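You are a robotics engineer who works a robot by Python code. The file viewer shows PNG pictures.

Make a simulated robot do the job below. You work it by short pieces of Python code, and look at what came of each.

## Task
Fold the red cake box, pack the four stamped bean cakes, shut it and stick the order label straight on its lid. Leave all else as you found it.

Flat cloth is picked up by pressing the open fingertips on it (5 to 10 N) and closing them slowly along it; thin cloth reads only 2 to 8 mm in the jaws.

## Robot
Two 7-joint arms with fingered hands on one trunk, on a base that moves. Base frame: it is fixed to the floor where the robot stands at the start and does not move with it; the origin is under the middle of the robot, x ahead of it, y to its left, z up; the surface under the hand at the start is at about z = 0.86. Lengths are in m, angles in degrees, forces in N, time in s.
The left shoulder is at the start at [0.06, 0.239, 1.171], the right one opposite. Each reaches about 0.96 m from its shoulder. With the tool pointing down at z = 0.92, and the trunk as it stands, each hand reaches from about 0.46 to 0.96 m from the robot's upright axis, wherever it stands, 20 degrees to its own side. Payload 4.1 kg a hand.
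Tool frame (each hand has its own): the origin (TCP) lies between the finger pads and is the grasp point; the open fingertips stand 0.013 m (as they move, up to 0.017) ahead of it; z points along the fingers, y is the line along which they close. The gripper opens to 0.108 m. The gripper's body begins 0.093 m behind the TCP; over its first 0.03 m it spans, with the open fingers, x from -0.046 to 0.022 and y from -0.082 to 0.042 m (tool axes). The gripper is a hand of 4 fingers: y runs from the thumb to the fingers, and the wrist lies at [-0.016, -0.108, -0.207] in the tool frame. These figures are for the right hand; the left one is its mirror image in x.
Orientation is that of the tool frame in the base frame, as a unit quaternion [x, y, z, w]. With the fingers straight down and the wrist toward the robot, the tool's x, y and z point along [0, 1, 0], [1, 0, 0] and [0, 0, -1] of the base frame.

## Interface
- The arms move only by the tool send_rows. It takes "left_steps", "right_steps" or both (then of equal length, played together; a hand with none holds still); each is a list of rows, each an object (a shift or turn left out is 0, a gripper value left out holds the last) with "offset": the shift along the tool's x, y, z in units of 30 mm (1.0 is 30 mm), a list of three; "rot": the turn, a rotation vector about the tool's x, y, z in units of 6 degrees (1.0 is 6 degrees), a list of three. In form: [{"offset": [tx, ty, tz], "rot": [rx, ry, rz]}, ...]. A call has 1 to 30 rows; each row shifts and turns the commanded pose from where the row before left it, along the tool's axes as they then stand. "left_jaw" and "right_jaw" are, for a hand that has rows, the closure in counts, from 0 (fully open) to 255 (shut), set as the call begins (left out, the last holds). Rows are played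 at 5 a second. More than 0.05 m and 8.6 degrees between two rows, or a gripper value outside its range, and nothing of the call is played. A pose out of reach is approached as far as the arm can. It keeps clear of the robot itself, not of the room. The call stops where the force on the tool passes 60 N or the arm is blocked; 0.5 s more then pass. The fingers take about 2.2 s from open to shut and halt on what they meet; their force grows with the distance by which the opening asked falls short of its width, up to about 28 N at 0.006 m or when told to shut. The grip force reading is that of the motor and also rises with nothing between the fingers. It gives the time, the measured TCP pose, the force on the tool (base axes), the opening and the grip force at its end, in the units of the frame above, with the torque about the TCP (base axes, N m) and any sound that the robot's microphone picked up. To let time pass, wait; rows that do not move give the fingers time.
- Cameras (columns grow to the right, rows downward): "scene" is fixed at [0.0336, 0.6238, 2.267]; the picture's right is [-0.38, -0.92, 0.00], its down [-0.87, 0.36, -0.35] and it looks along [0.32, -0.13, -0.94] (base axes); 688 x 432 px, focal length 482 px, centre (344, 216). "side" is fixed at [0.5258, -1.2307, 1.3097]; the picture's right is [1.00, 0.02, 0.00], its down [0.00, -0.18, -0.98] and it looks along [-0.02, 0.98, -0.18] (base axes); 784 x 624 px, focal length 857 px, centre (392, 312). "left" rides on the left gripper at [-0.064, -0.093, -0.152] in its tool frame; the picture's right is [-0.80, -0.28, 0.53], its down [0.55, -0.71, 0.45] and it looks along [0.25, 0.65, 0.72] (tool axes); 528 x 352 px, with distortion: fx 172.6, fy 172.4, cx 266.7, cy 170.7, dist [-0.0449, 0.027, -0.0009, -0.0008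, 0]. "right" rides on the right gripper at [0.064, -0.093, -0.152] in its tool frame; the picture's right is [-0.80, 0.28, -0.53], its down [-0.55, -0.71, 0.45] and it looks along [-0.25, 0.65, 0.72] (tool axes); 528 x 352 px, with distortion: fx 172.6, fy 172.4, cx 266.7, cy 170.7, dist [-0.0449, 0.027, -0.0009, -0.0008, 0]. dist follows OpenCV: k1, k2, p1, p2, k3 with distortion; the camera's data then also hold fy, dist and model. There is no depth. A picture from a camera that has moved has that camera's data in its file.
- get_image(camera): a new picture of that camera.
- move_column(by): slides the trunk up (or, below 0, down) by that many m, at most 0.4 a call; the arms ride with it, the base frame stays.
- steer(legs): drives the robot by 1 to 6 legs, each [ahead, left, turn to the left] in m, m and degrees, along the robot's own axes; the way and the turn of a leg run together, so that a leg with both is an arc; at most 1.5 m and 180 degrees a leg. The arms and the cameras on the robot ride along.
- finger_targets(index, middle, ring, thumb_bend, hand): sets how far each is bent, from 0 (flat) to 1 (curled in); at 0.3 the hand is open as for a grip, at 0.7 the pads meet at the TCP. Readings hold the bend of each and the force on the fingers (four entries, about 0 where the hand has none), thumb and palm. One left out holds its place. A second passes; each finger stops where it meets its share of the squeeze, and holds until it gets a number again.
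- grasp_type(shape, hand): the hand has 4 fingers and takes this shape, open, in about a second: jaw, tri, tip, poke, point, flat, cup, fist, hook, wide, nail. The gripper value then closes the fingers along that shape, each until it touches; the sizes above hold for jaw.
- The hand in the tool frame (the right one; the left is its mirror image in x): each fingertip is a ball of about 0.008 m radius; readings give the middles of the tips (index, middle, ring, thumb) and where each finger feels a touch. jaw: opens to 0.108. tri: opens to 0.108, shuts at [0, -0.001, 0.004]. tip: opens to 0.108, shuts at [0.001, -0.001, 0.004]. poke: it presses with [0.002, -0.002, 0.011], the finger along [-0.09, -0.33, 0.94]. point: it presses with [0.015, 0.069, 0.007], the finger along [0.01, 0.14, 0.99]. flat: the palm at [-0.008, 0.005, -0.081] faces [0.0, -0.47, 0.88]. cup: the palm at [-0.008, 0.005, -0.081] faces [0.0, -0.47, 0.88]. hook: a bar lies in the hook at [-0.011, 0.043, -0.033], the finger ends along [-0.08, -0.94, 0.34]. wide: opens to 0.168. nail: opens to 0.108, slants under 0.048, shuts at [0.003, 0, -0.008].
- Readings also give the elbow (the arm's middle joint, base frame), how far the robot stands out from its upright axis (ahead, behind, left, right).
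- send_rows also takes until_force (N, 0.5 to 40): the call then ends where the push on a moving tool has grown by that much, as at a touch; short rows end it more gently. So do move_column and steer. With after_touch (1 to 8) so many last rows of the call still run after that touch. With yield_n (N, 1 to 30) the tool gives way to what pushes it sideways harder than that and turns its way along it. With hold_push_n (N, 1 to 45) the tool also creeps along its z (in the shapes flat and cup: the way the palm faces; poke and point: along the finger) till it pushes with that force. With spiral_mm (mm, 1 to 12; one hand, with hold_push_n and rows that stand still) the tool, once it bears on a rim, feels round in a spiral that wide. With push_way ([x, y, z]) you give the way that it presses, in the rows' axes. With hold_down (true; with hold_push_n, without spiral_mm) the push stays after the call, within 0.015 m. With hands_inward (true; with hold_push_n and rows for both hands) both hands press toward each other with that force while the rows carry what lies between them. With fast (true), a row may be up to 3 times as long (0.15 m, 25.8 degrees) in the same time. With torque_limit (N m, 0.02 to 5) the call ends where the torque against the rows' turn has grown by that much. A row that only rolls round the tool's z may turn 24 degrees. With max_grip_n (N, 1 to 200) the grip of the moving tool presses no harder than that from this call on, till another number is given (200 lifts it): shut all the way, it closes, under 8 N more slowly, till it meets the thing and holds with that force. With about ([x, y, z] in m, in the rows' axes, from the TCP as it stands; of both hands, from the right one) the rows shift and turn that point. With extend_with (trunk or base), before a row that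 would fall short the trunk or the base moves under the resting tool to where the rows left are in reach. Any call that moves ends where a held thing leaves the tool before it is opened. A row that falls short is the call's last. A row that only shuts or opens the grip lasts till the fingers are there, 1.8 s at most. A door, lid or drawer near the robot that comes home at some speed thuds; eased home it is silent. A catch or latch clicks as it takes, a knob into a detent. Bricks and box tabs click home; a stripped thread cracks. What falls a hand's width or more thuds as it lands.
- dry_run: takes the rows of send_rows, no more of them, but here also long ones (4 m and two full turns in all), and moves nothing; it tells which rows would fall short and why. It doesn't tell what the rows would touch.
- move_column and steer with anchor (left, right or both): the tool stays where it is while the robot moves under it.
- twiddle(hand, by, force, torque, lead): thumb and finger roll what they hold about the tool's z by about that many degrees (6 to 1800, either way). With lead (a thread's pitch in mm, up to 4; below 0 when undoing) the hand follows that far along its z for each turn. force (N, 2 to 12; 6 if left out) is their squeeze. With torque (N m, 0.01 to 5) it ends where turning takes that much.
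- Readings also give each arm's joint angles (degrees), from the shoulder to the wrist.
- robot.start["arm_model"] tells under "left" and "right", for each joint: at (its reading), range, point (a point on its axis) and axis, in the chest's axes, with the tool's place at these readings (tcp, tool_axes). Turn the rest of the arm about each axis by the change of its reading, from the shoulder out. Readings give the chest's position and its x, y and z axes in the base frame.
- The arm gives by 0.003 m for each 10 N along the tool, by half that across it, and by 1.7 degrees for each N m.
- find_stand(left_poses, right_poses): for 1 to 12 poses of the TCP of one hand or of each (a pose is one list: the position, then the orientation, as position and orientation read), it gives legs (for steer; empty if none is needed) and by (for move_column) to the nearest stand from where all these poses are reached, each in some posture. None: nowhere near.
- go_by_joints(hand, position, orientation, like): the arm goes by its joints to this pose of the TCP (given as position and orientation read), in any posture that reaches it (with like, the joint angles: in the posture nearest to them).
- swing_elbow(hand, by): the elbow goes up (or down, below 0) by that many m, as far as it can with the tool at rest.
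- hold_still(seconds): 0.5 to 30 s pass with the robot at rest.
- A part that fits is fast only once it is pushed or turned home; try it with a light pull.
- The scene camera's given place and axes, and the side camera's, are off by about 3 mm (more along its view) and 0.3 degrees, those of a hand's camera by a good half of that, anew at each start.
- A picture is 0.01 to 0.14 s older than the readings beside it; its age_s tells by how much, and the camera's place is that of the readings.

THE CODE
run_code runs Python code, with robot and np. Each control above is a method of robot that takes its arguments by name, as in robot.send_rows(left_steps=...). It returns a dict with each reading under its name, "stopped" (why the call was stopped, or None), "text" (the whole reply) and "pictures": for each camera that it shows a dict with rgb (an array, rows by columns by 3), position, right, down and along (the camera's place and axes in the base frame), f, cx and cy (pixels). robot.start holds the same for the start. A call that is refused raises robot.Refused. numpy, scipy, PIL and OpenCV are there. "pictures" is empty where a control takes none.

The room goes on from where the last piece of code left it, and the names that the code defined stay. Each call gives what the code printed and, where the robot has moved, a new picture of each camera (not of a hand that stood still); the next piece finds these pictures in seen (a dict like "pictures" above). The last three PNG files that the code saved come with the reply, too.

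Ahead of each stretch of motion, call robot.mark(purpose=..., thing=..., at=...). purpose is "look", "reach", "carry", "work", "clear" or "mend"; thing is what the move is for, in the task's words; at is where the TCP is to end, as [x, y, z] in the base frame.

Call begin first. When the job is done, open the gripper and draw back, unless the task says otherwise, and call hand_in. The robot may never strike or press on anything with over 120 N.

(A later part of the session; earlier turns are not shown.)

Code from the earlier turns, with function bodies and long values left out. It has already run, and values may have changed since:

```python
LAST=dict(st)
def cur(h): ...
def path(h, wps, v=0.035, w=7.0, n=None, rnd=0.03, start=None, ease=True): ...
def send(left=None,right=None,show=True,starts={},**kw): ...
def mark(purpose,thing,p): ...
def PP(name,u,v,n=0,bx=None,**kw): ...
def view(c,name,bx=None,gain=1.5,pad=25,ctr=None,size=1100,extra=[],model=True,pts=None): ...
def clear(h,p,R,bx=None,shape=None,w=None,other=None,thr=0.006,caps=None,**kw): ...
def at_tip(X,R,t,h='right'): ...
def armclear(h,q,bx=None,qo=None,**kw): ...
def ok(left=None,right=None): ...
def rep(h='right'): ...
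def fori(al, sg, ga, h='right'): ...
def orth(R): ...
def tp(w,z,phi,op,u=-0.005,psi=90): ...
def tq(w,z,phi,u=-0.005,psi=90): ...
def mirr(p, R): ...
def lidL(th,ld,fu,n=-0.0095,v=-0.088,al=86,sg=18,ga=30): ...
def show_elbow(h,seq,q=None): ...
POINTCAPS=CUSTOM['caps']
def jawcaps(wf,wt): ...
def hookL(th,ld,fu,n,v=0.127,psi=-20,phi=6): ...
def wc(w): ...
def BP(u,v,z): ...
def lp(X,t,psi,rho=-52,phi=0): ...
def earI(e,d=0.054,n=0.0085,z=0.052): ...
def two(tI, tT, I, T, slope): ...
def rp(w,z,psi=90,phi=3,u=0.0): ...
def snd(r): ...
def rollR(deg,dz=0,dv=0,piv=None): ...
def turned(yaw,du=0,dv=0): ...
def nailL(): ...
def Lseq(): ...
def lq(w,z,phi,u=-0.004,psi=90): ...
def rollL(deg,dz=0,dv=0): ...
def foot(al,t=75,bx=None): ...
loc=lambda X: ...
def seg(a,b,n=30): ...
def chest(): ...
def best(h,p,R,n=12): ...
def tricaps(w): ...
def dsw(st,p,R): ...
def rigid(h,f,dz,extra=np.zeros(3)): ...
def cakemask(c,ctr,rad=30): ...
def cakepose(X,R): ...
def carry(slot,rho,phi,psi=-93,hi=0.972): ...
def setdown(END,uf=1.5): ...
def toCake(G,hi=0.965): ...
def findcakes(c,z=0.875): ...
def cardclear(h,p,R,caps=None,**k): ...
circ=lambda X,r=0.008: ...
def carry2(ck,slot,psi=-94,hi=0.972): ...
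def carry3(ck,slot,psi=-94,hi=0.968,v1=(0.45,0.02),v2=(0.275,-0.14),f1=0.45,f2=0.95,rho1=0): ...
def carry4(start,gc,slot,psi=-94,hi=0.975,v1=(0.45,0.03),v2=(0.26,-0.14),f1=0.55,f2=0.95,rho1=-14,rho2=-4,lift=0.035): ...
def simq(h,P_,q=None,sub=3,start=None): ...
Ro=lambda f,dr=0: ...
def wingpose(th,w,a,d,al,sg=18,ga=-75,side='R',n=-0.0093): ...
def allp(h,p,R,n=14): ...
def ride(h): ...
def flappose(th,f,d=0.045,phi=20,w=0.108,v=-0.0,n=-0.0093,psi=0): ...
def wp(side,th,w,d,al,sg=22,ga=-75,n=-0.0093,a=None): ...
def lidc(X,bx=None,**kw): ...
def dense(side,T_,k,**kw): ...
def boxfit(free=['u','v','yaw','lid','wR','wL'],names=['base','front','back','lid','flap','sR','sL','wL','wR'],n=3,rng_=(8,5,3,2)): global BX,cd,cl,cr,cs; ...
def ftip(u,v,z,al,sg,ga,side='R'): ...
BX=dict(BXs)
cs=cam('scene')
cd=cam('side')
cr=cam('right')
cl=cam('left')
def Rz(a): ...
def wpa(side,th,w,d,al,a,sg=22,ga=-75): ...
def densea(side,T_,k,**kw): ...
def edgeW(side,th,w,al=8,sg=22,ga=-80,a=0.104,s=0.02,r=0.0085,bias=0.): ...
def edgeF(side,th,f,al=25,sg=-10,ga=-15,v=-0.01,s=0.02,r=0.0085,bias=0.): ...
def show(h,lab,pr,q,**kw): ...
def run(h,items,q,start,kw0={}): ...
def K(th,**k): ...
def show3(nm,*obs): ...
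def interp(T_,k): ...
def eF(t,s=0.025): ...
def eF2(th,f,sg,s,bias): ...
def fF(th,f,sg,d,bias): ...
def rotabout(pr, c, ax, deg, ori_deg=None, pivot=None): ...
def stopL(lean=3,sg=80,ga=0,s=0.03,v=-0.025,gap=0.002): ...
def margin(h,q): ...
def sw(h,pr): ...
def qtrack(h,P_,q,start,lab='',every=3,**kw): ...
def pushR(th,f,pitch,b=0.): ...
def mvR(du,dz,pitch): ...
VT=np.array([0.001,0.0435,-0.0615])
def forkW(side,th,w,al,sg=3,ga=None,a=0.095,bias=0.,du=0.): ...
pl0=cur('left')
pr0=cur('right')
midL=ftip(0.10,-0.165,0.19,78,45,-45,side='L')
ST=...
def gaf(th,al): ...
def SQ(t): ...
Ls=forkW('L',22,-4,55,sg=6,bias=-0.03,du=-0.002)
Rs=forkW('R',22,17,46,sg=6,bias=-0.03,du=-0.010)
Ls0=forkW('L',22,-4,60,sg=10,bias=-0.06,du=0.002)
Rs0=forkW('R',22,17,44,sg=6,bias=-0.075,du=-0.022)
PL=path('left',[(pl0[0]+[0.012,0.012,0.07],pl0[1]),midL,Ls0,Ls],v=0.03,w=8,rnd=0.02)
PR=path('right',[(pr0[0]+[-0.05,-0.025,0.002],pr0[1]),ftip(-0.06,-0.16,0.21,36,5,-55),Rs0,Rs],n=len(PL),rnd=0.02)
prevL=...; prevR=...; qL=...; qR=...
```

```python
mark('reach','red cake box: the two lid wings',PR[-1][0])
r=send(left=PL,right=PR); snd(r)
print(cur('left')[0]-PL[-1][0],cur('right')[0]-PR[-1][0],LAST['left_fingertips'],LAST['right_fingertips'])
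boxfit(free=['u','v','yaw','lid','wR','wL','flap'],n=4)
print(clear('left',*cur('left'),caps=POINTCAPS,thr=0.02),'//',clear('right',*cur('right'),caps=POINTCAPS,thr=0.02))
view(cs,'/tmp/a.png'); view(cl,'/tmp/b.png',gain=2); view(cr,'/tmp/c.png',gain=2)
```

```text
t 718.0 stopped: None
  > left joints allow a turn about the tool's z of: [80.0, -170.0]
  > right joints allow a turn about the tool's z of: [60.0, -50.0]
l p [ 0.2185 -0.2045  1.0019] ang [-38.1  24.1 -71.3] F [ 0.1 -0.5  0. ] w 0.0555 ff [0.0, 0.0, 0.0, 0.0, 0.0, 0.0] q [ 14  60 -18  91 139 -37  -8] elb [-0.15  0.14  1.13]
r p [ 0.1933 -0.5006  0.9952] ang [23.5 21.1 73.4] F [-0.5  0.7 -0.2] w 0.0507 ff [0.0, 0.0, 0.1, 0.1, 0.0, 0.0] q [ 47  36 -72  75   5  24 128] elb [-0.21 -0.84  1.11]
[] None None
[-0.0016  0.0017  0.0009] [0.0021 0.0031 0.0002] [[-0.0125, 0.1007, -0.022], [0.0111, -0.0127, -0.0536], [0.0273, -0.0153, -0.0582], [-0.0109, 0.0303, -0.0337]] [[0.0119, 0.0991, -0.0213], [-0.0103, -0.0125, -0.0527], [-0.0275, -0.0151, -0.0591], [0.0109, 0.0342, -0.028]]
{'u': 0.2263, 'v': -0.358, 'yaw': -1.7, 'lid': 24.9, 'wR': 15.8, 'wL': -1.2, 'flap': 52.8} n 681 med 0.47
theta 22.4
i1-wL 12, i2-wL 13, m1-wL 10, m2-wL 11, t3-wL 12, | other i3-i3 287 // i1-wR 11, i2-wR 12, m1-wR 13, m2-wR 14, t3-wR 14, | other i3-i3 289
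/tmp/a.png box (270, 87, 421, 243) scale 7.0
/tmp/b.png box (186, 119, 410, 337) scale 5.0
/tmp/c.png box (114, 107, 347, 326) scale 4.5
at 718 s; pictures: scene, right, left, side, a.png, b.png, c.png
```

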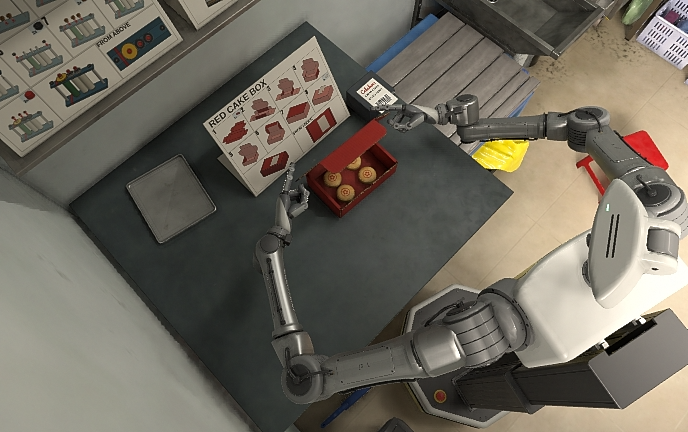

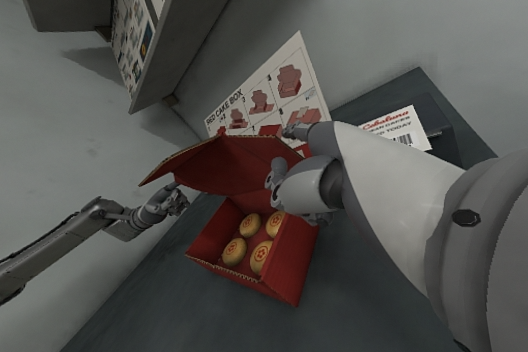

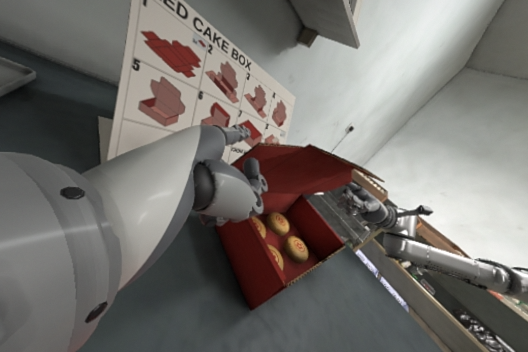

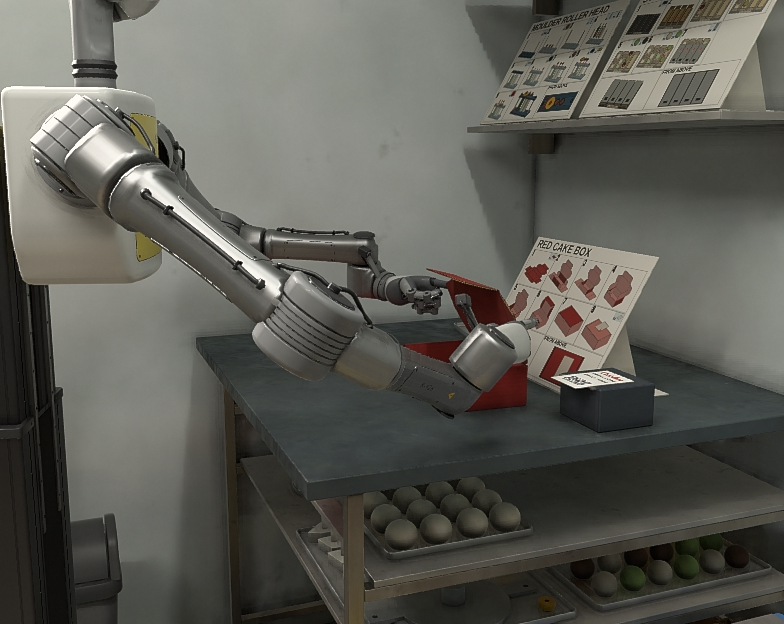

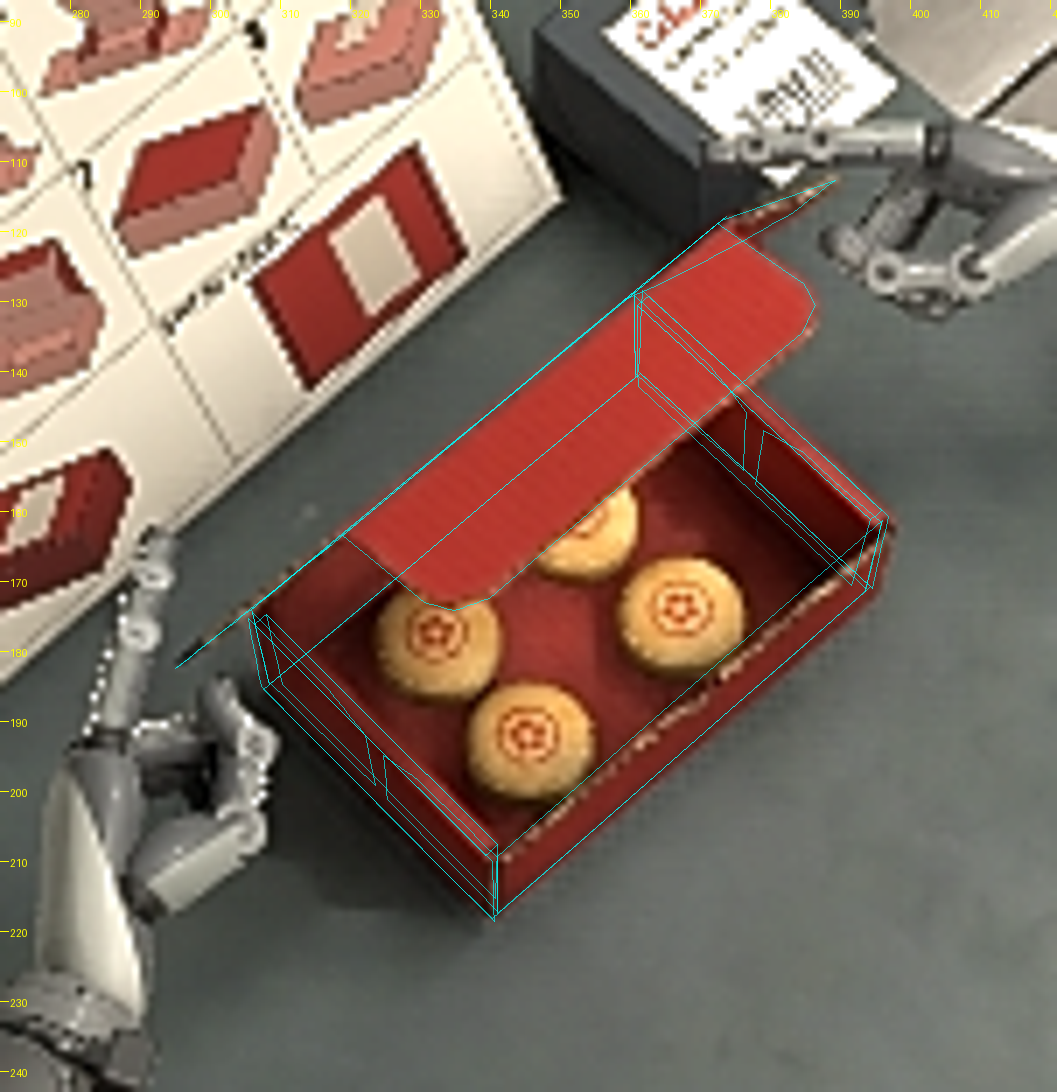

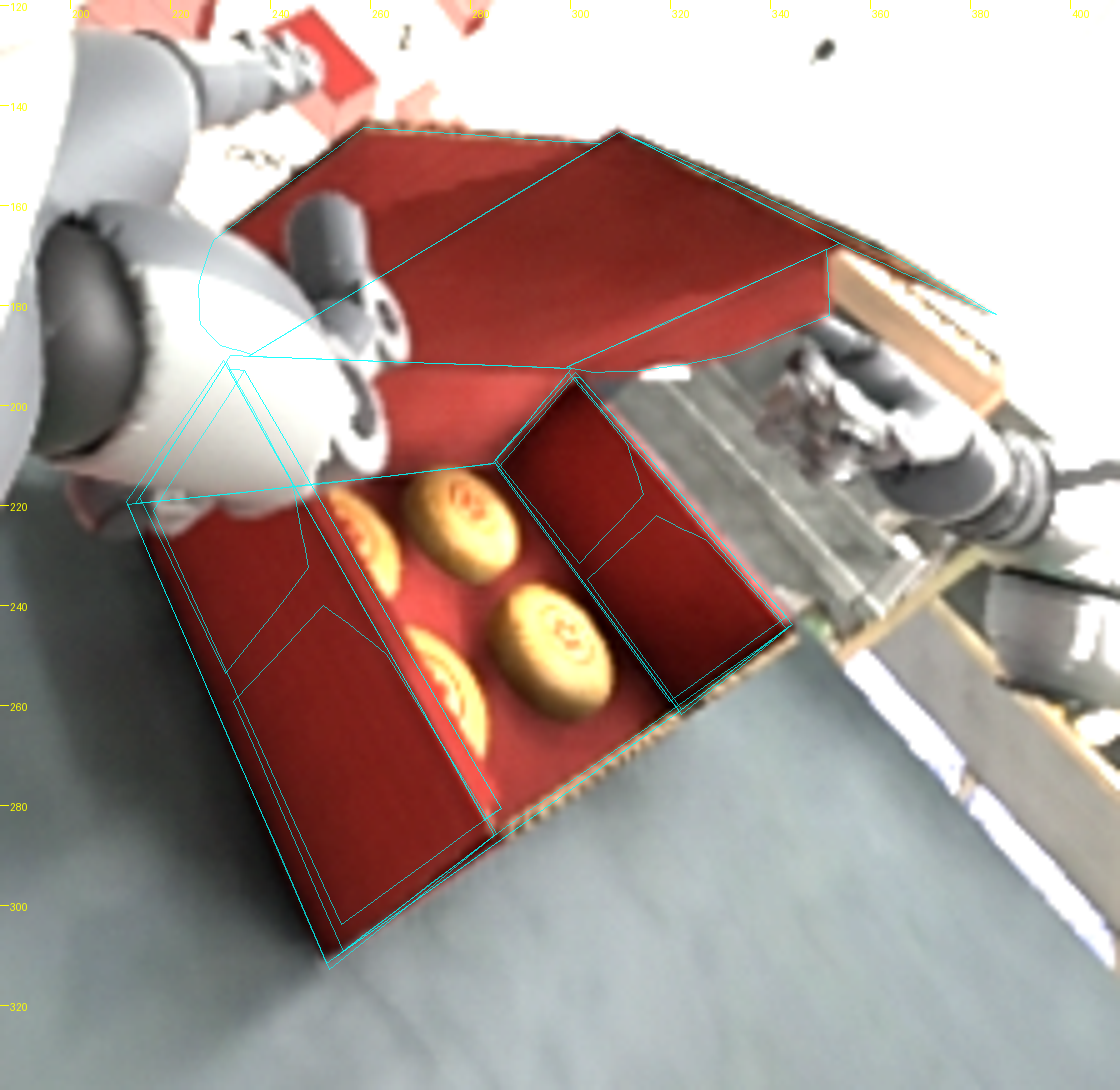

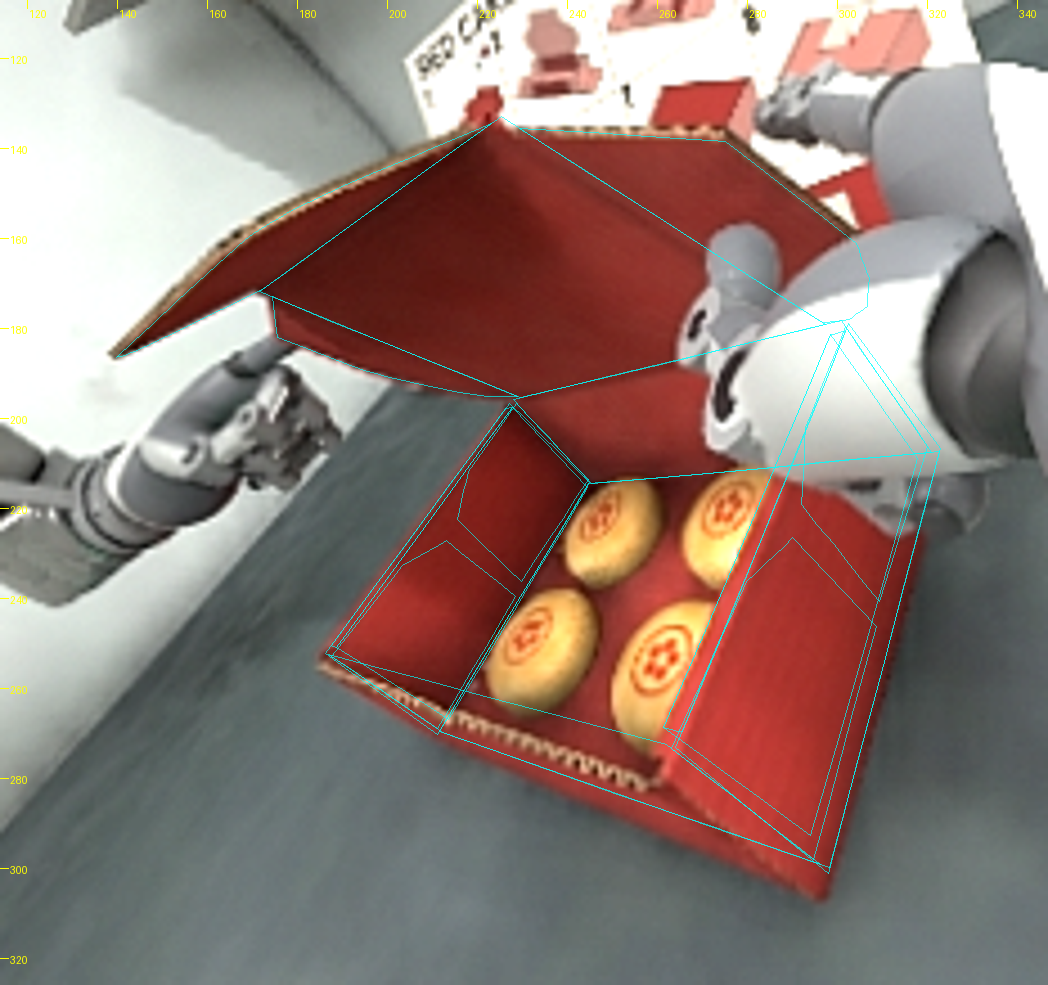

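```python
ST=[(22,-1.5,16,51,45,0.0,6),(21,11,22,37,38,0.002,8),(20,25,30,26,28,0.003,10),(18,45,47,17,18,0.003,12),(16,65,65,10,10,0.003,13),(14,80,80,4,4,0.003,14),(13,93,93,0,0,0.003,14)]
S0=SQ(ST[0]); TT=interp(ST[:4],3)
PL=path('left',[S0[0]],n=3,ease=False)+[SQ(t)[0] for t in TT]
PR=path('right',[S0[1]],n=3,ease=False)+[SQ(t)[1] for t in TT]
BXq=dict(BX)
print(ok(left=PL,right=PR))
mark('work','red cake box: fold both lid wings in',PR[-1][0])
r=send(left=PL,right=PR); snd(r)
BX.update(wL=40,wR=47,lid=21)
boxfit(free=['u','v','yaw','lid','wR','wL','flap']); rep('left'); rep('right')
view(cs,'/tmp/a.png'); view(cl,'/tmp/b.png',gain=2); view(cr,'/tmp/c.png',gain=2)
```

```text
True
t 720.8 stopped: None
  > left joints allow a turn about the tool's z of: [280.0, -10.0]
  > right joints allow a turn about the tool's z of: [150.0, -130.0]
l p [ 0.222  -0.2804  0.9963] ang [ 30.7  -6.7 -74.2] F [0.1 4.6 1.9] w 0.0486 ff [4.3, 0.0, 0.0, 0.0, 0.0, 0.0] q [ 30  68 -55 118 159  40  -5] elb [-0.09  0.14  1.19]
r p [ 0.2138 -0.4357  0.9933] ang [-35.6  -9.4  74.9] F [-1.3 -2.9 -0.9] w 0.0523 ff [3.1, 1.3, 0.0, 0.0, 0.0, 0.1] q [ 30  19 -51  91  -8 -22 127] elb [-0.27 -0.74  1.  ]
[] None None
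{'u': 0.2216, 'v': -0.3654, 'yaw': -1.2, 'lid': 20.8, 'wR': 53.7, 'wL': 37.6, 'flap': 55.4} n 610 med 0.43
theta 18.3
l tips [[0.078, 0.1348, 0.1454], [0.014, 0.1248, 0.1533]] touch [[0.0109, 0.1568, 0.1617], None, None, None]
r tips [[0.0779, -0.1325, 0.1455], [0.0148, -0.1073, 0.148]] touch [[-0.002, -0.1473, 0.1612], [0.003, -0.144, 0.1391], None, None]
/tmp/a.png box (283, 89, 424, 243) scale 7.0
/tmp/b.png box (130, 101, 499, 352) scale 3.0
/tmp/c.png box (46, 89, 415, 352) scale 3.0
at 721 s; pictures: scene, right, left, side, a.png, b.png, c.png
```

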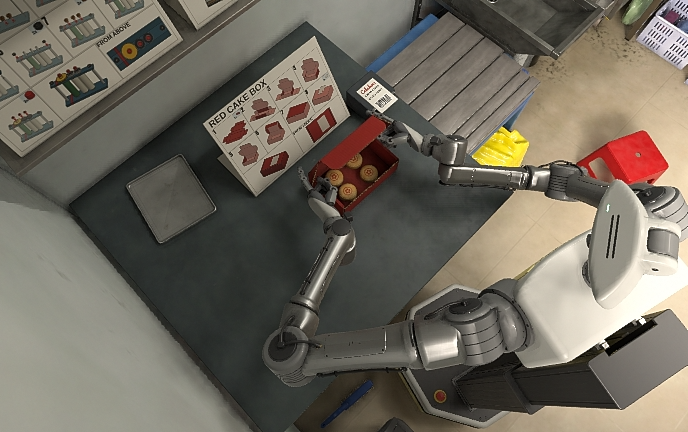

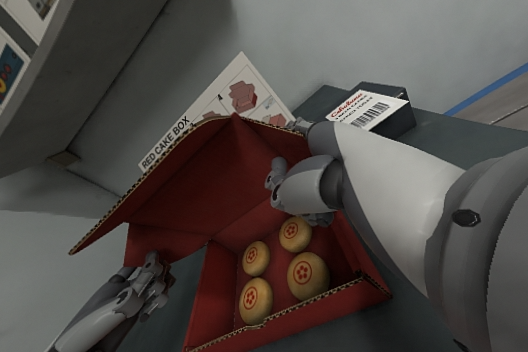

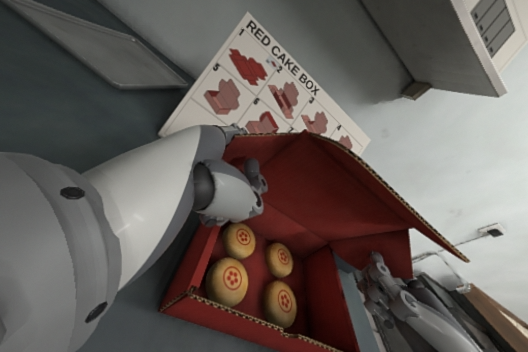

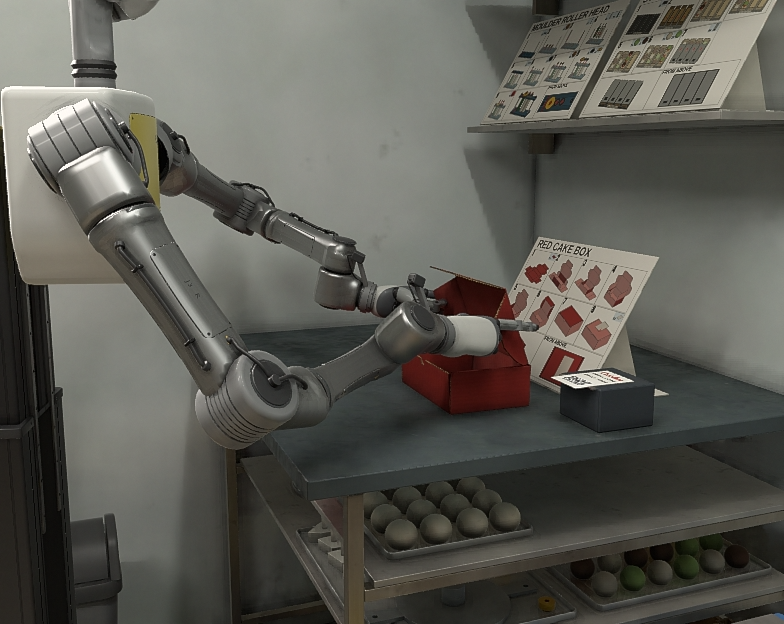

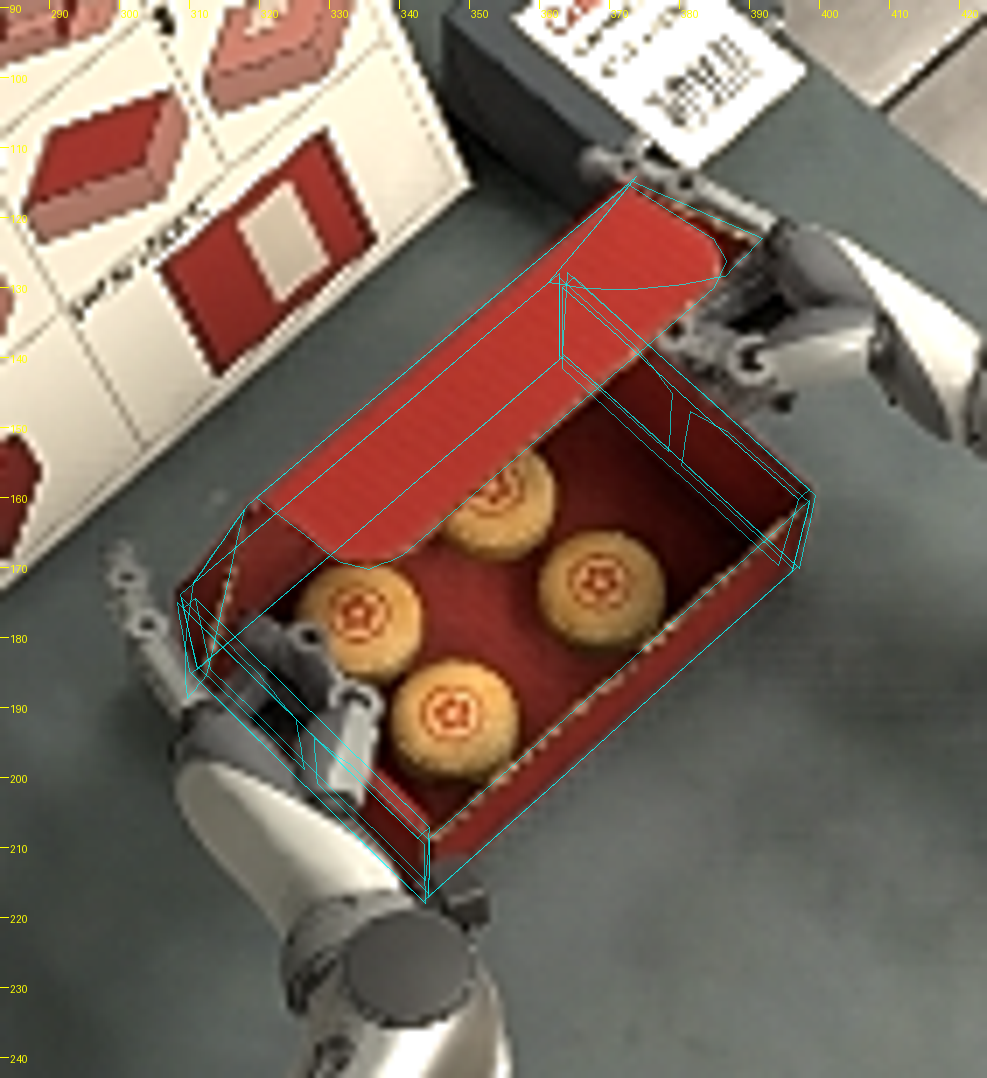

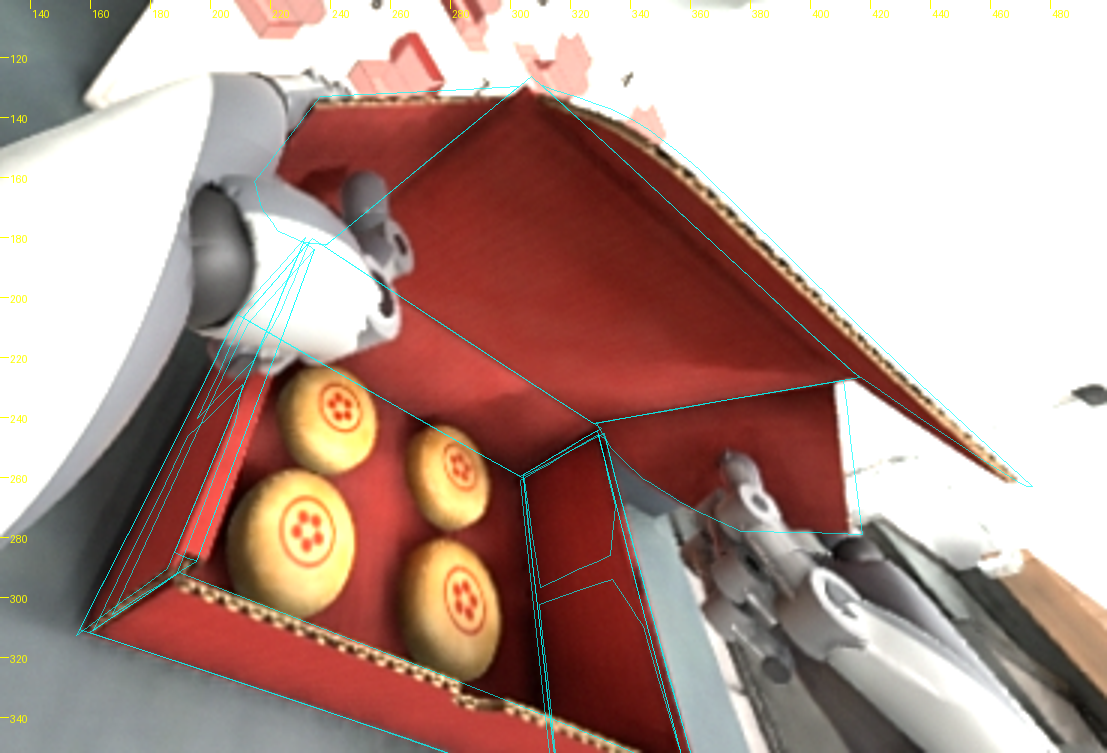

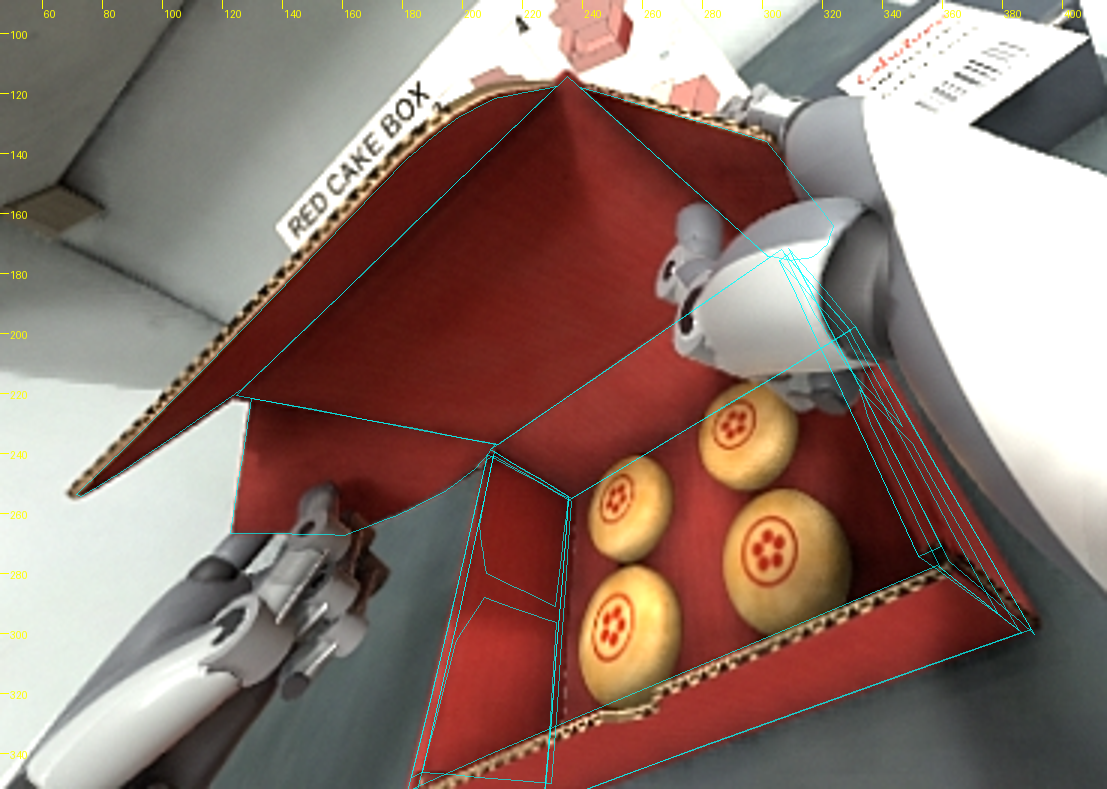

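```python
BXn=dict(BX); BX.update(BXq)
TT=interp(ST[3:],3); PL=[SQ(t)[0] for t in TT]; PR=[SQ(t)[1] for t in TT]
sL,sR=SQ(ST[3])
BX.update(BXn)
print(ok(left=PL,right=PR), cur('left')[0]-sL[0], cur('right')[0]-sR[0])
r=send(left=PL,right=PR,starts={'left':(0.5*(sL[0]+cur('left')[0]),cur('left')[1]),'right':(0.5*(sR[0]+cur('right')[0]),cur('right')[1])}); snd(r)
BX.update(wL=88,wR=92,lid=16,v=-0.359)
boxfit(free=['u','v','yaw','lid','wR','wL','flap']); rep('left'); rep('right')
view(cs,'/tmp/a.png'); view(cl,'/tmp/b.png',gain=2); view(cr,'/tmp/c.png',gain=2)
```

```text
DRY left hand would fall short: row 8 (row 8: joint 5 at its end (1 is at the shoulder); short by 0.006 m and 1.0 degrees; another posture of the arm reaches the last pose; with extend_with the robot looks for a place from which the rows are in reach)
left fingertips at the last pose, as now bent (base frame): [[0.654, 0.486, 1.008], [0.57, 0.405, 1.004], [0.559, 0.406, 0.99], [0.612, 0.432, 1.016]]
right fingertips at the last pose, as now bent (base frame): [[0.73, 0.285, 1.014], [0.61, 0.294, 1.005], [0.604, 0.285, 0.992], [0.666, 0.304, 1.017]]
False [ 0.0003 -0.0006 -0.0003] [-0.0007 -0.0013 -0.0028]
t 723.3 stopped: None
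  > left joints allow a turn about the tool's z of: [360.0, 0.0]
  > right joints allow a turn about the tool's z of: [40.0, -20.0]
l p [ 0.2306 -0.3264  0.996 ] ang [ 52.9 -12.6 -73.2] F [ 0.7  4.4 -0.2] w 0.0599 ff [3.8, 0.1, 0.0, 0.1, 0.0, 0.0] q [ 43  58 -66 120 164  71  -3] elb [-0.03  0.07  1.17]
r p [ 0.2285 -0.3882  0.9961] ang [-54.8 -11.1  72.4] F [-0.7 -4.5 -1.9] w 0.0508 ff [3.7, 0.0, 0.0, 0.0, 0.0, 0.1] q [ 24   1 -46  86 -31 -40 133] elb [-0.28 -0.62  0.97]
[] None None
{'u': 0.2277, 'v': -0.3571, 'yaw': -2.5, 'lid': 17.1, 'wR': 95.0, 'wL': 98.1, 'flap': 56.7} n 466 med 0.33
theta 14.6
l tips [[0.0626, 0.1223, 0.148], [0.0044, 0.0737, 0.1524]] touch [[0.0609, 0.1151, 0.1498], None, None, None]
r tips [[0.0675, -0.1091, 0.1521], [0.0128, -0.0721, 0.1512]] touch [[0.0189, -0.1021, 0.1611], None, None, None]
/tmp/a.png box (279, 87, 421, 243) scale 7.0
/tmp/b.png box (81, 53, 501, 352) scale 2.5
/tmp/c.png box (25, 48, 451, 352) scale 2.5
at 726 s; pictures: scene, right, left, side, a.png, b.png, c.png
```

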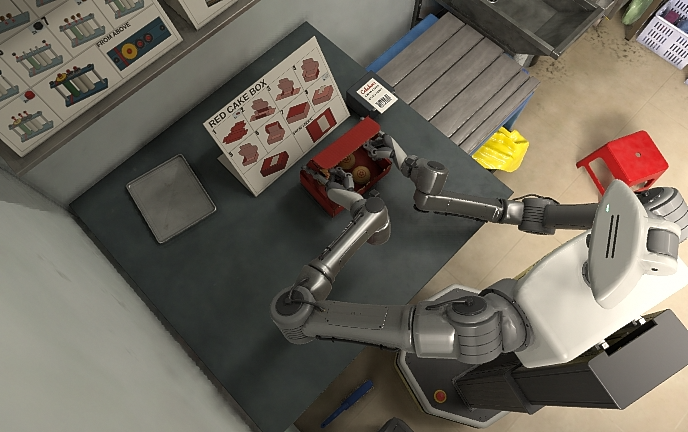

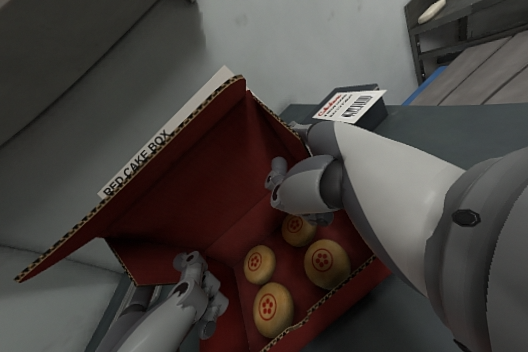

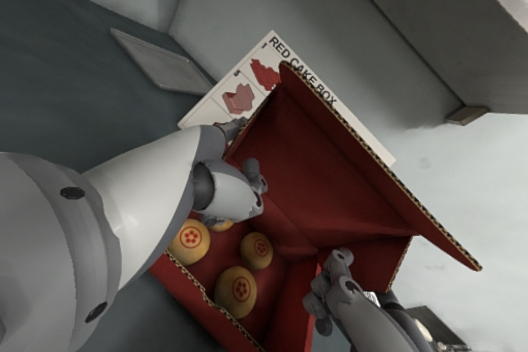

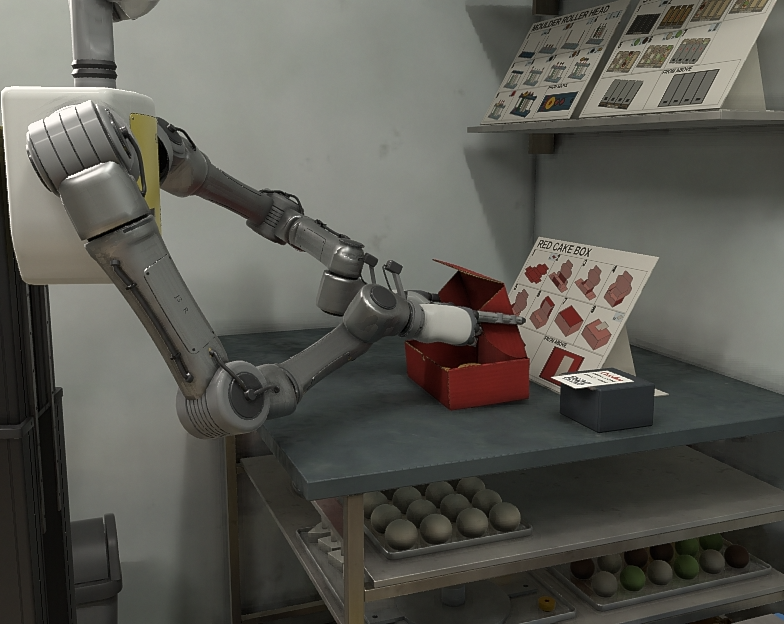

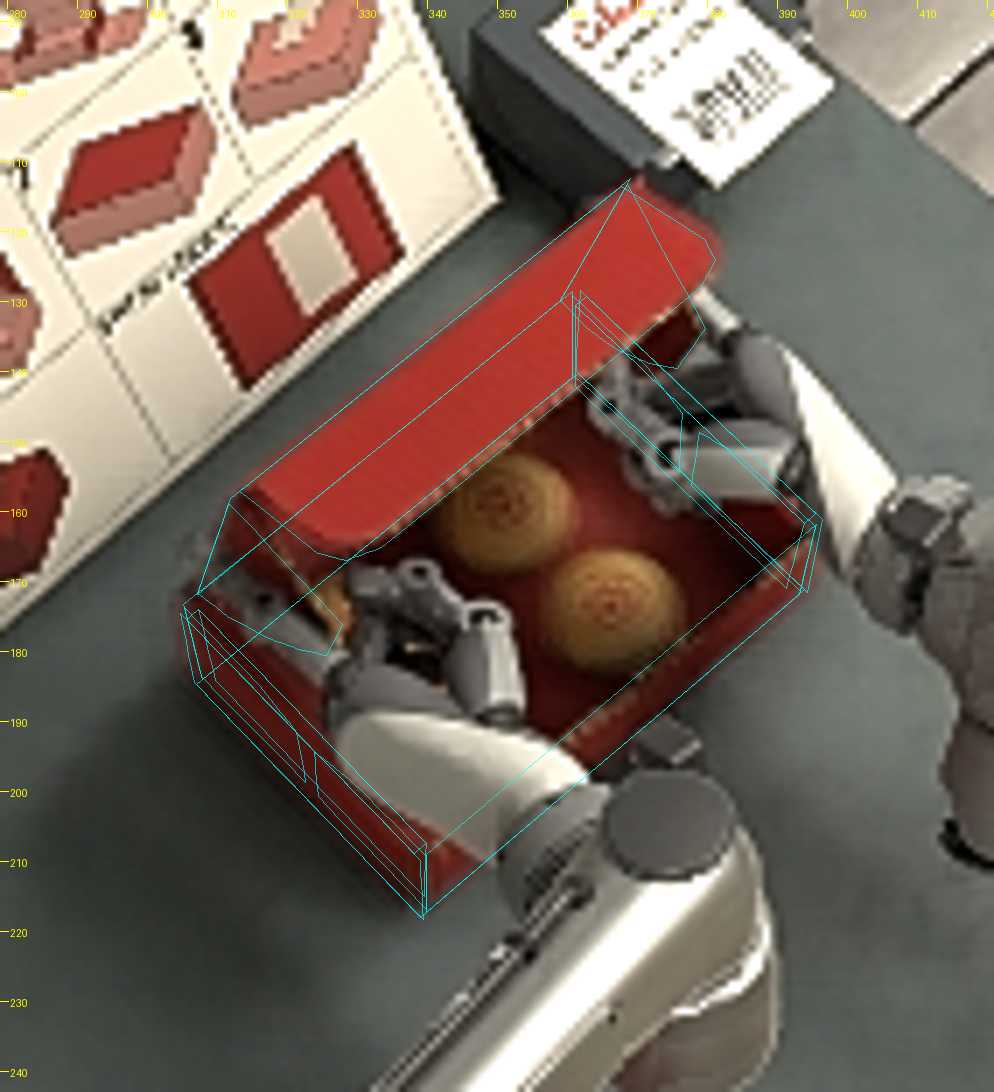

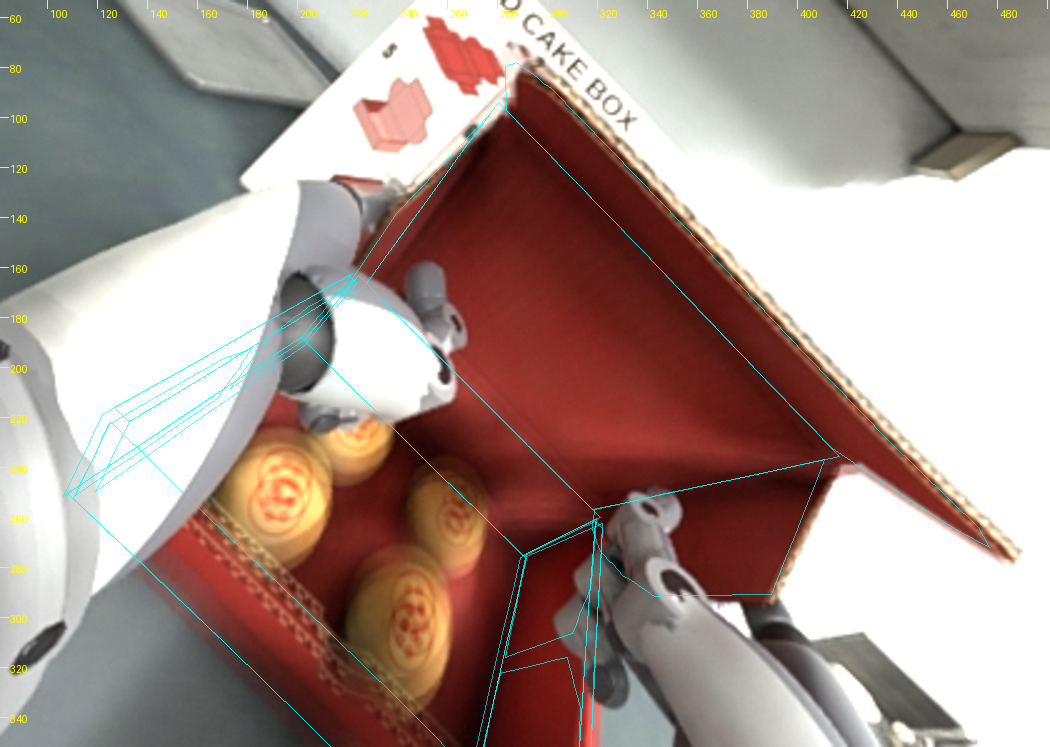

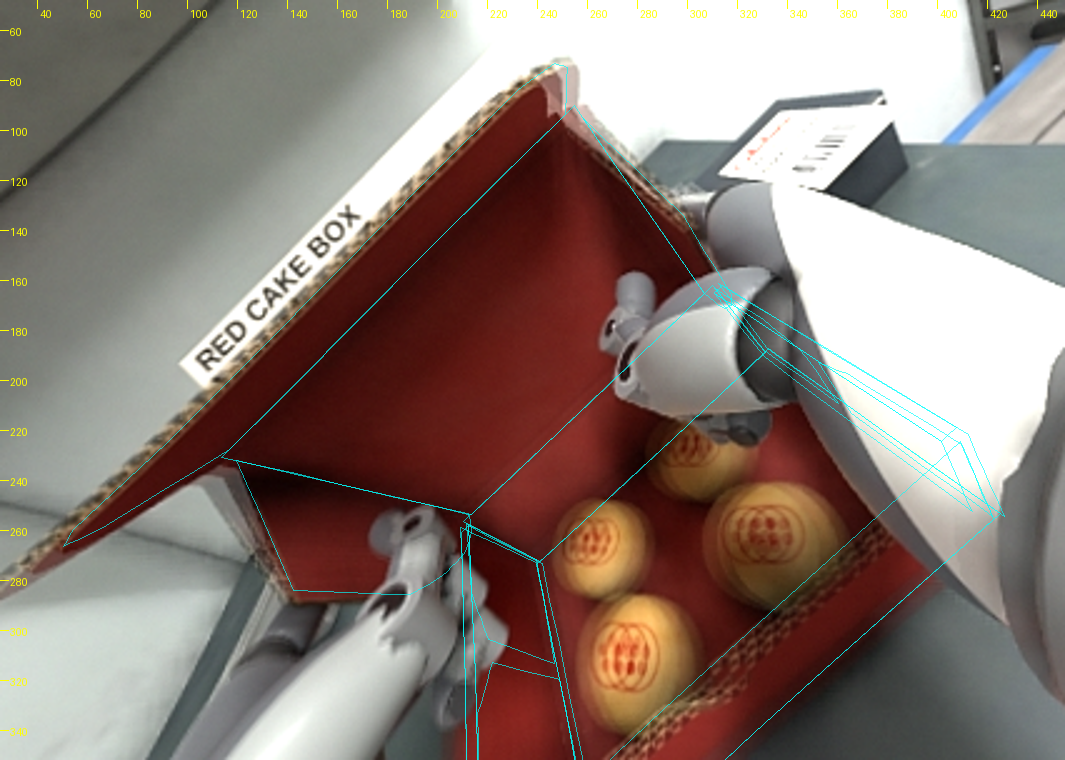

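```python
boxfit(free=['u','v','yaw','lid','wR','wL','flap'],n=1)
view(cs,'/tmp/a.png')
def tipW(side,th,w,d,al,bias=0.,a=0.105,sg=24,ga=-75):
    p,R=wp(side,th,w,d,al,sg=sg,ga=ga,a=a)
    return (p+Rz(BX['yaw'])@np.array([0,bias*(1 if side=='R' else -1),0]),R)
def both(f,*a,**k): return f('L',*a,**k),f('R',*a,**k)
B1=[(15,78,78,5,5,0.0,14),(17,60,60,13,13,-0.001,14),(18,48,48,20,20,-0.003,15)]
WL=[SQ(t)[0] for t in B1]; WR=[SQ(t)[1] for t in B1]
e1=both(edgeW,18,46,al=30,sg=20,ga=-77,s=0.025,bias=-0.006,a=0.11)
f1=both(tipW,18,42,0.05,50)
PL=path('left',WL+[e1[0],f1[0]],v=0.018,w=6,rnd=0.008); PR=path('right',WR+[e1[1],f1[1]],n=len(PL),v=0.018,w=6,rnd=0.008)
oL=simq('left',PL); oR=simq('right',PR)
for i,(l,r_) in enumerate(zip(PL,PR)):
    kw=K(18,wL=50,wR=50)
    print(i,oL[i][0].round(0).astype(int),'%.3f'%oL[i][1],oR[i][0].round(0).astype(int),clear('right',*r_,caps=POINTCAPS,thr=0.006,other=l,**kw))
DT=[(18,50,0.049,50,0),(16,65,0.047,50,0.002),(15,80,0.046,50,0.004),(15,95,0.045,50,0.006),(25,95,0.045,50,0.006),(40,95,0.045,52,0.006),(58,95,0.044,55,0.006)]
qL,qR=oL[-1][0],oR[-1][0]; prevL,prevR=PL[-1],PR[-1]
for t in DT:
    l,r_=both(tipW,*t); qL=simq('left',path('left',[l],start=prevL),q=qL,start=prevL)[-1][0]; qR=simq('right',path('right',[r_],start=prevR),q=qR,start=prevR)[-1][0]; prevL,prevR=l,r_
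    kw=K(t[0],wL=t[1],wR=t[1])
    print(t[:2],qL.round(0).astype(int),qR.round(0).astype(int),armclear('left',qL,qo=qR,**kw),'//',armclear('right',qR,qo=qL,**kw),clear('right',*r_,caps=POINTCAPS,thr=0.012,other=l,**kw))
print(len(PL),ok(left=PL+[tipW('L',*t) for t in DT],right=PR+[tipW('R',*t) for t in DT]))
```

```text
{'u': 0.2316, 'v': -0.3546, 'yaw': -5.6, 'lid': 18.2, 'wR': 93.6, 'wL': 100.5, 'flap': 59.3} n 473 med 0.46
theta 15.7
/tmp/a.png box (278, 88, 420, 242) scale 7.0
0 [ 44  60 -69 119 164  66  -1] 0.000 [ 24   2 -45  86 -30 -39 133] i2-lid 1, i3-lid 1, i1-wR -2, i2-wR -9, i3-wR -4, | other t1-t3 50
1 [ 44  65 -70 118 163  57   1] 0.000 [ 25   6 -46  89 -25 -37 131] i1-wR -11, i2-wR -10, i3-wR 4, | other t1-t3 81
2 [ 43  68 -70 118 160  48   3] 0.000 [ 27  12 -49  91 -17 -33 129] i1-wR -11, i2-wR -0, | other t1-t3 115
3 [ 43  72 -70 117 157  39   6] 0.000 [ 30  18 -51  93  -9 -30 128] i1-wR -0, m1-wR 1, | other t2-t3 144
4 [ 42  74 -70 116 154  31   9] 0.000 [ 32  23 -54  95  -4 -29 127] i1-wR 6, m1-wR 2, | other t2-t3 168
5 [ 43  77 -71 117 154  28   9] 0.000 [ 33  27 -57  99   0 -29 126] | other t2-t3 188
6 [ 43  80 -71 118 153  24   9] 0.000 [ 35  31 -59 102   4 -29 126] | other t2-t3 208
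7 [ 43  83 -71 119 152  20  10] 0.000 [ 37  35 -61 105   8 -28 125] | other t2-t3 227
8 [ 42  85 -70 119 150  14  11] 0.000 [ 41  39 -65 106  13 -24 124] | other t2-i3 245
9 [ 38  86 -65 117 144   6  14] 0.000 [ 46  44 -70 105  20 -18 121] | other t2-i3 260
10 [ 32  85 -56 114 140  -4  15] 0.000 [ 52  47 -77 104  26 -11 119] | other t2-i3 274
11 [ 28  84 -48 111 140 -15  12] 0.000 [ 60  50 -87 103  32  -3 117] | other t3-i3 288
12 [ 27  84 -46 109 141 -20  11] 0.000 [ 65  51 -92 102  34   1 117] | other i3-i3 292
(18, 50) [ 27  84 -47 110 140 -18  11] [ 63  50 -91 103  33   0 117] arm: table 199 box 214(wL) other 354 wall 94 // arm: table 169 box 214(wR) other 354 wall 896 i2-wR 5, i3-wR 2, | other i3-i3 283
(16, 65) [ 29  84 -50 112 139 -15  13] [ 62  49 -89 103  32  -3 117] arm: table 199 box 213(flap) other 354 wall 96 // arm: table 169 box 214(wR) other 354 wall 896 i2-wR 6, i3-wR -0, | other i3-i3 260
(15, 80) [ 32  84 -54 114 137 -12  16] [ 61  48 -88 104  31  -5 117] arm: table 199 box 207(flap) other 354 wall 99 // arm: table 168 box 217(wR) other 354 wall 896 i2-wR 6, i3-wR -3, | other t3-i3 234
(15, 95) [ 37  84 -60 116 135  -9  18] [ 60  46 -86 104  31  -7 117] arm: table 199 box 199(flap) other 354 wall 105 // arm: table 168 box 208(flap) other 354 wall 896 i2-wR 6, i3-wR -5, | other t3-i3 207
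(25, 95) [ 34  84 -59 117 135  -8  16] [ 57  46 -85 106  28  -8 117] arm: table 185 box 193(flap) other 354 wall 101 // arm: table 155 box 202(flap) other 354 wall 896 i2-wR 6, i3-wR -5, | other t3-i3 207
(40, 95) [ 26  81 -52 115 135 -11  11] [ 55  46 -86 105  27  -5 115] arm: table 160 box 189(flap) other 355 wall 97 // arm: table 132 box 199(flap) other 355 wall 896 i2-wR 6, i3-wR -5, | other i3-i3 212
(58, 95) [ 20  77 -46 111 136 -18   5] [ 55  45 -91 101  28   1 112] arm: table 126 box 191(flap) other 355 wall 99 // arm: table 100 box 198(flap) other 355 wall 896 i2-wR 6, i3-wR -5, i3-tR 10, i3-iR 10, | other i3-i3 217
13 True
at 729 s; pictures: scene, right, left, side, a.png
```

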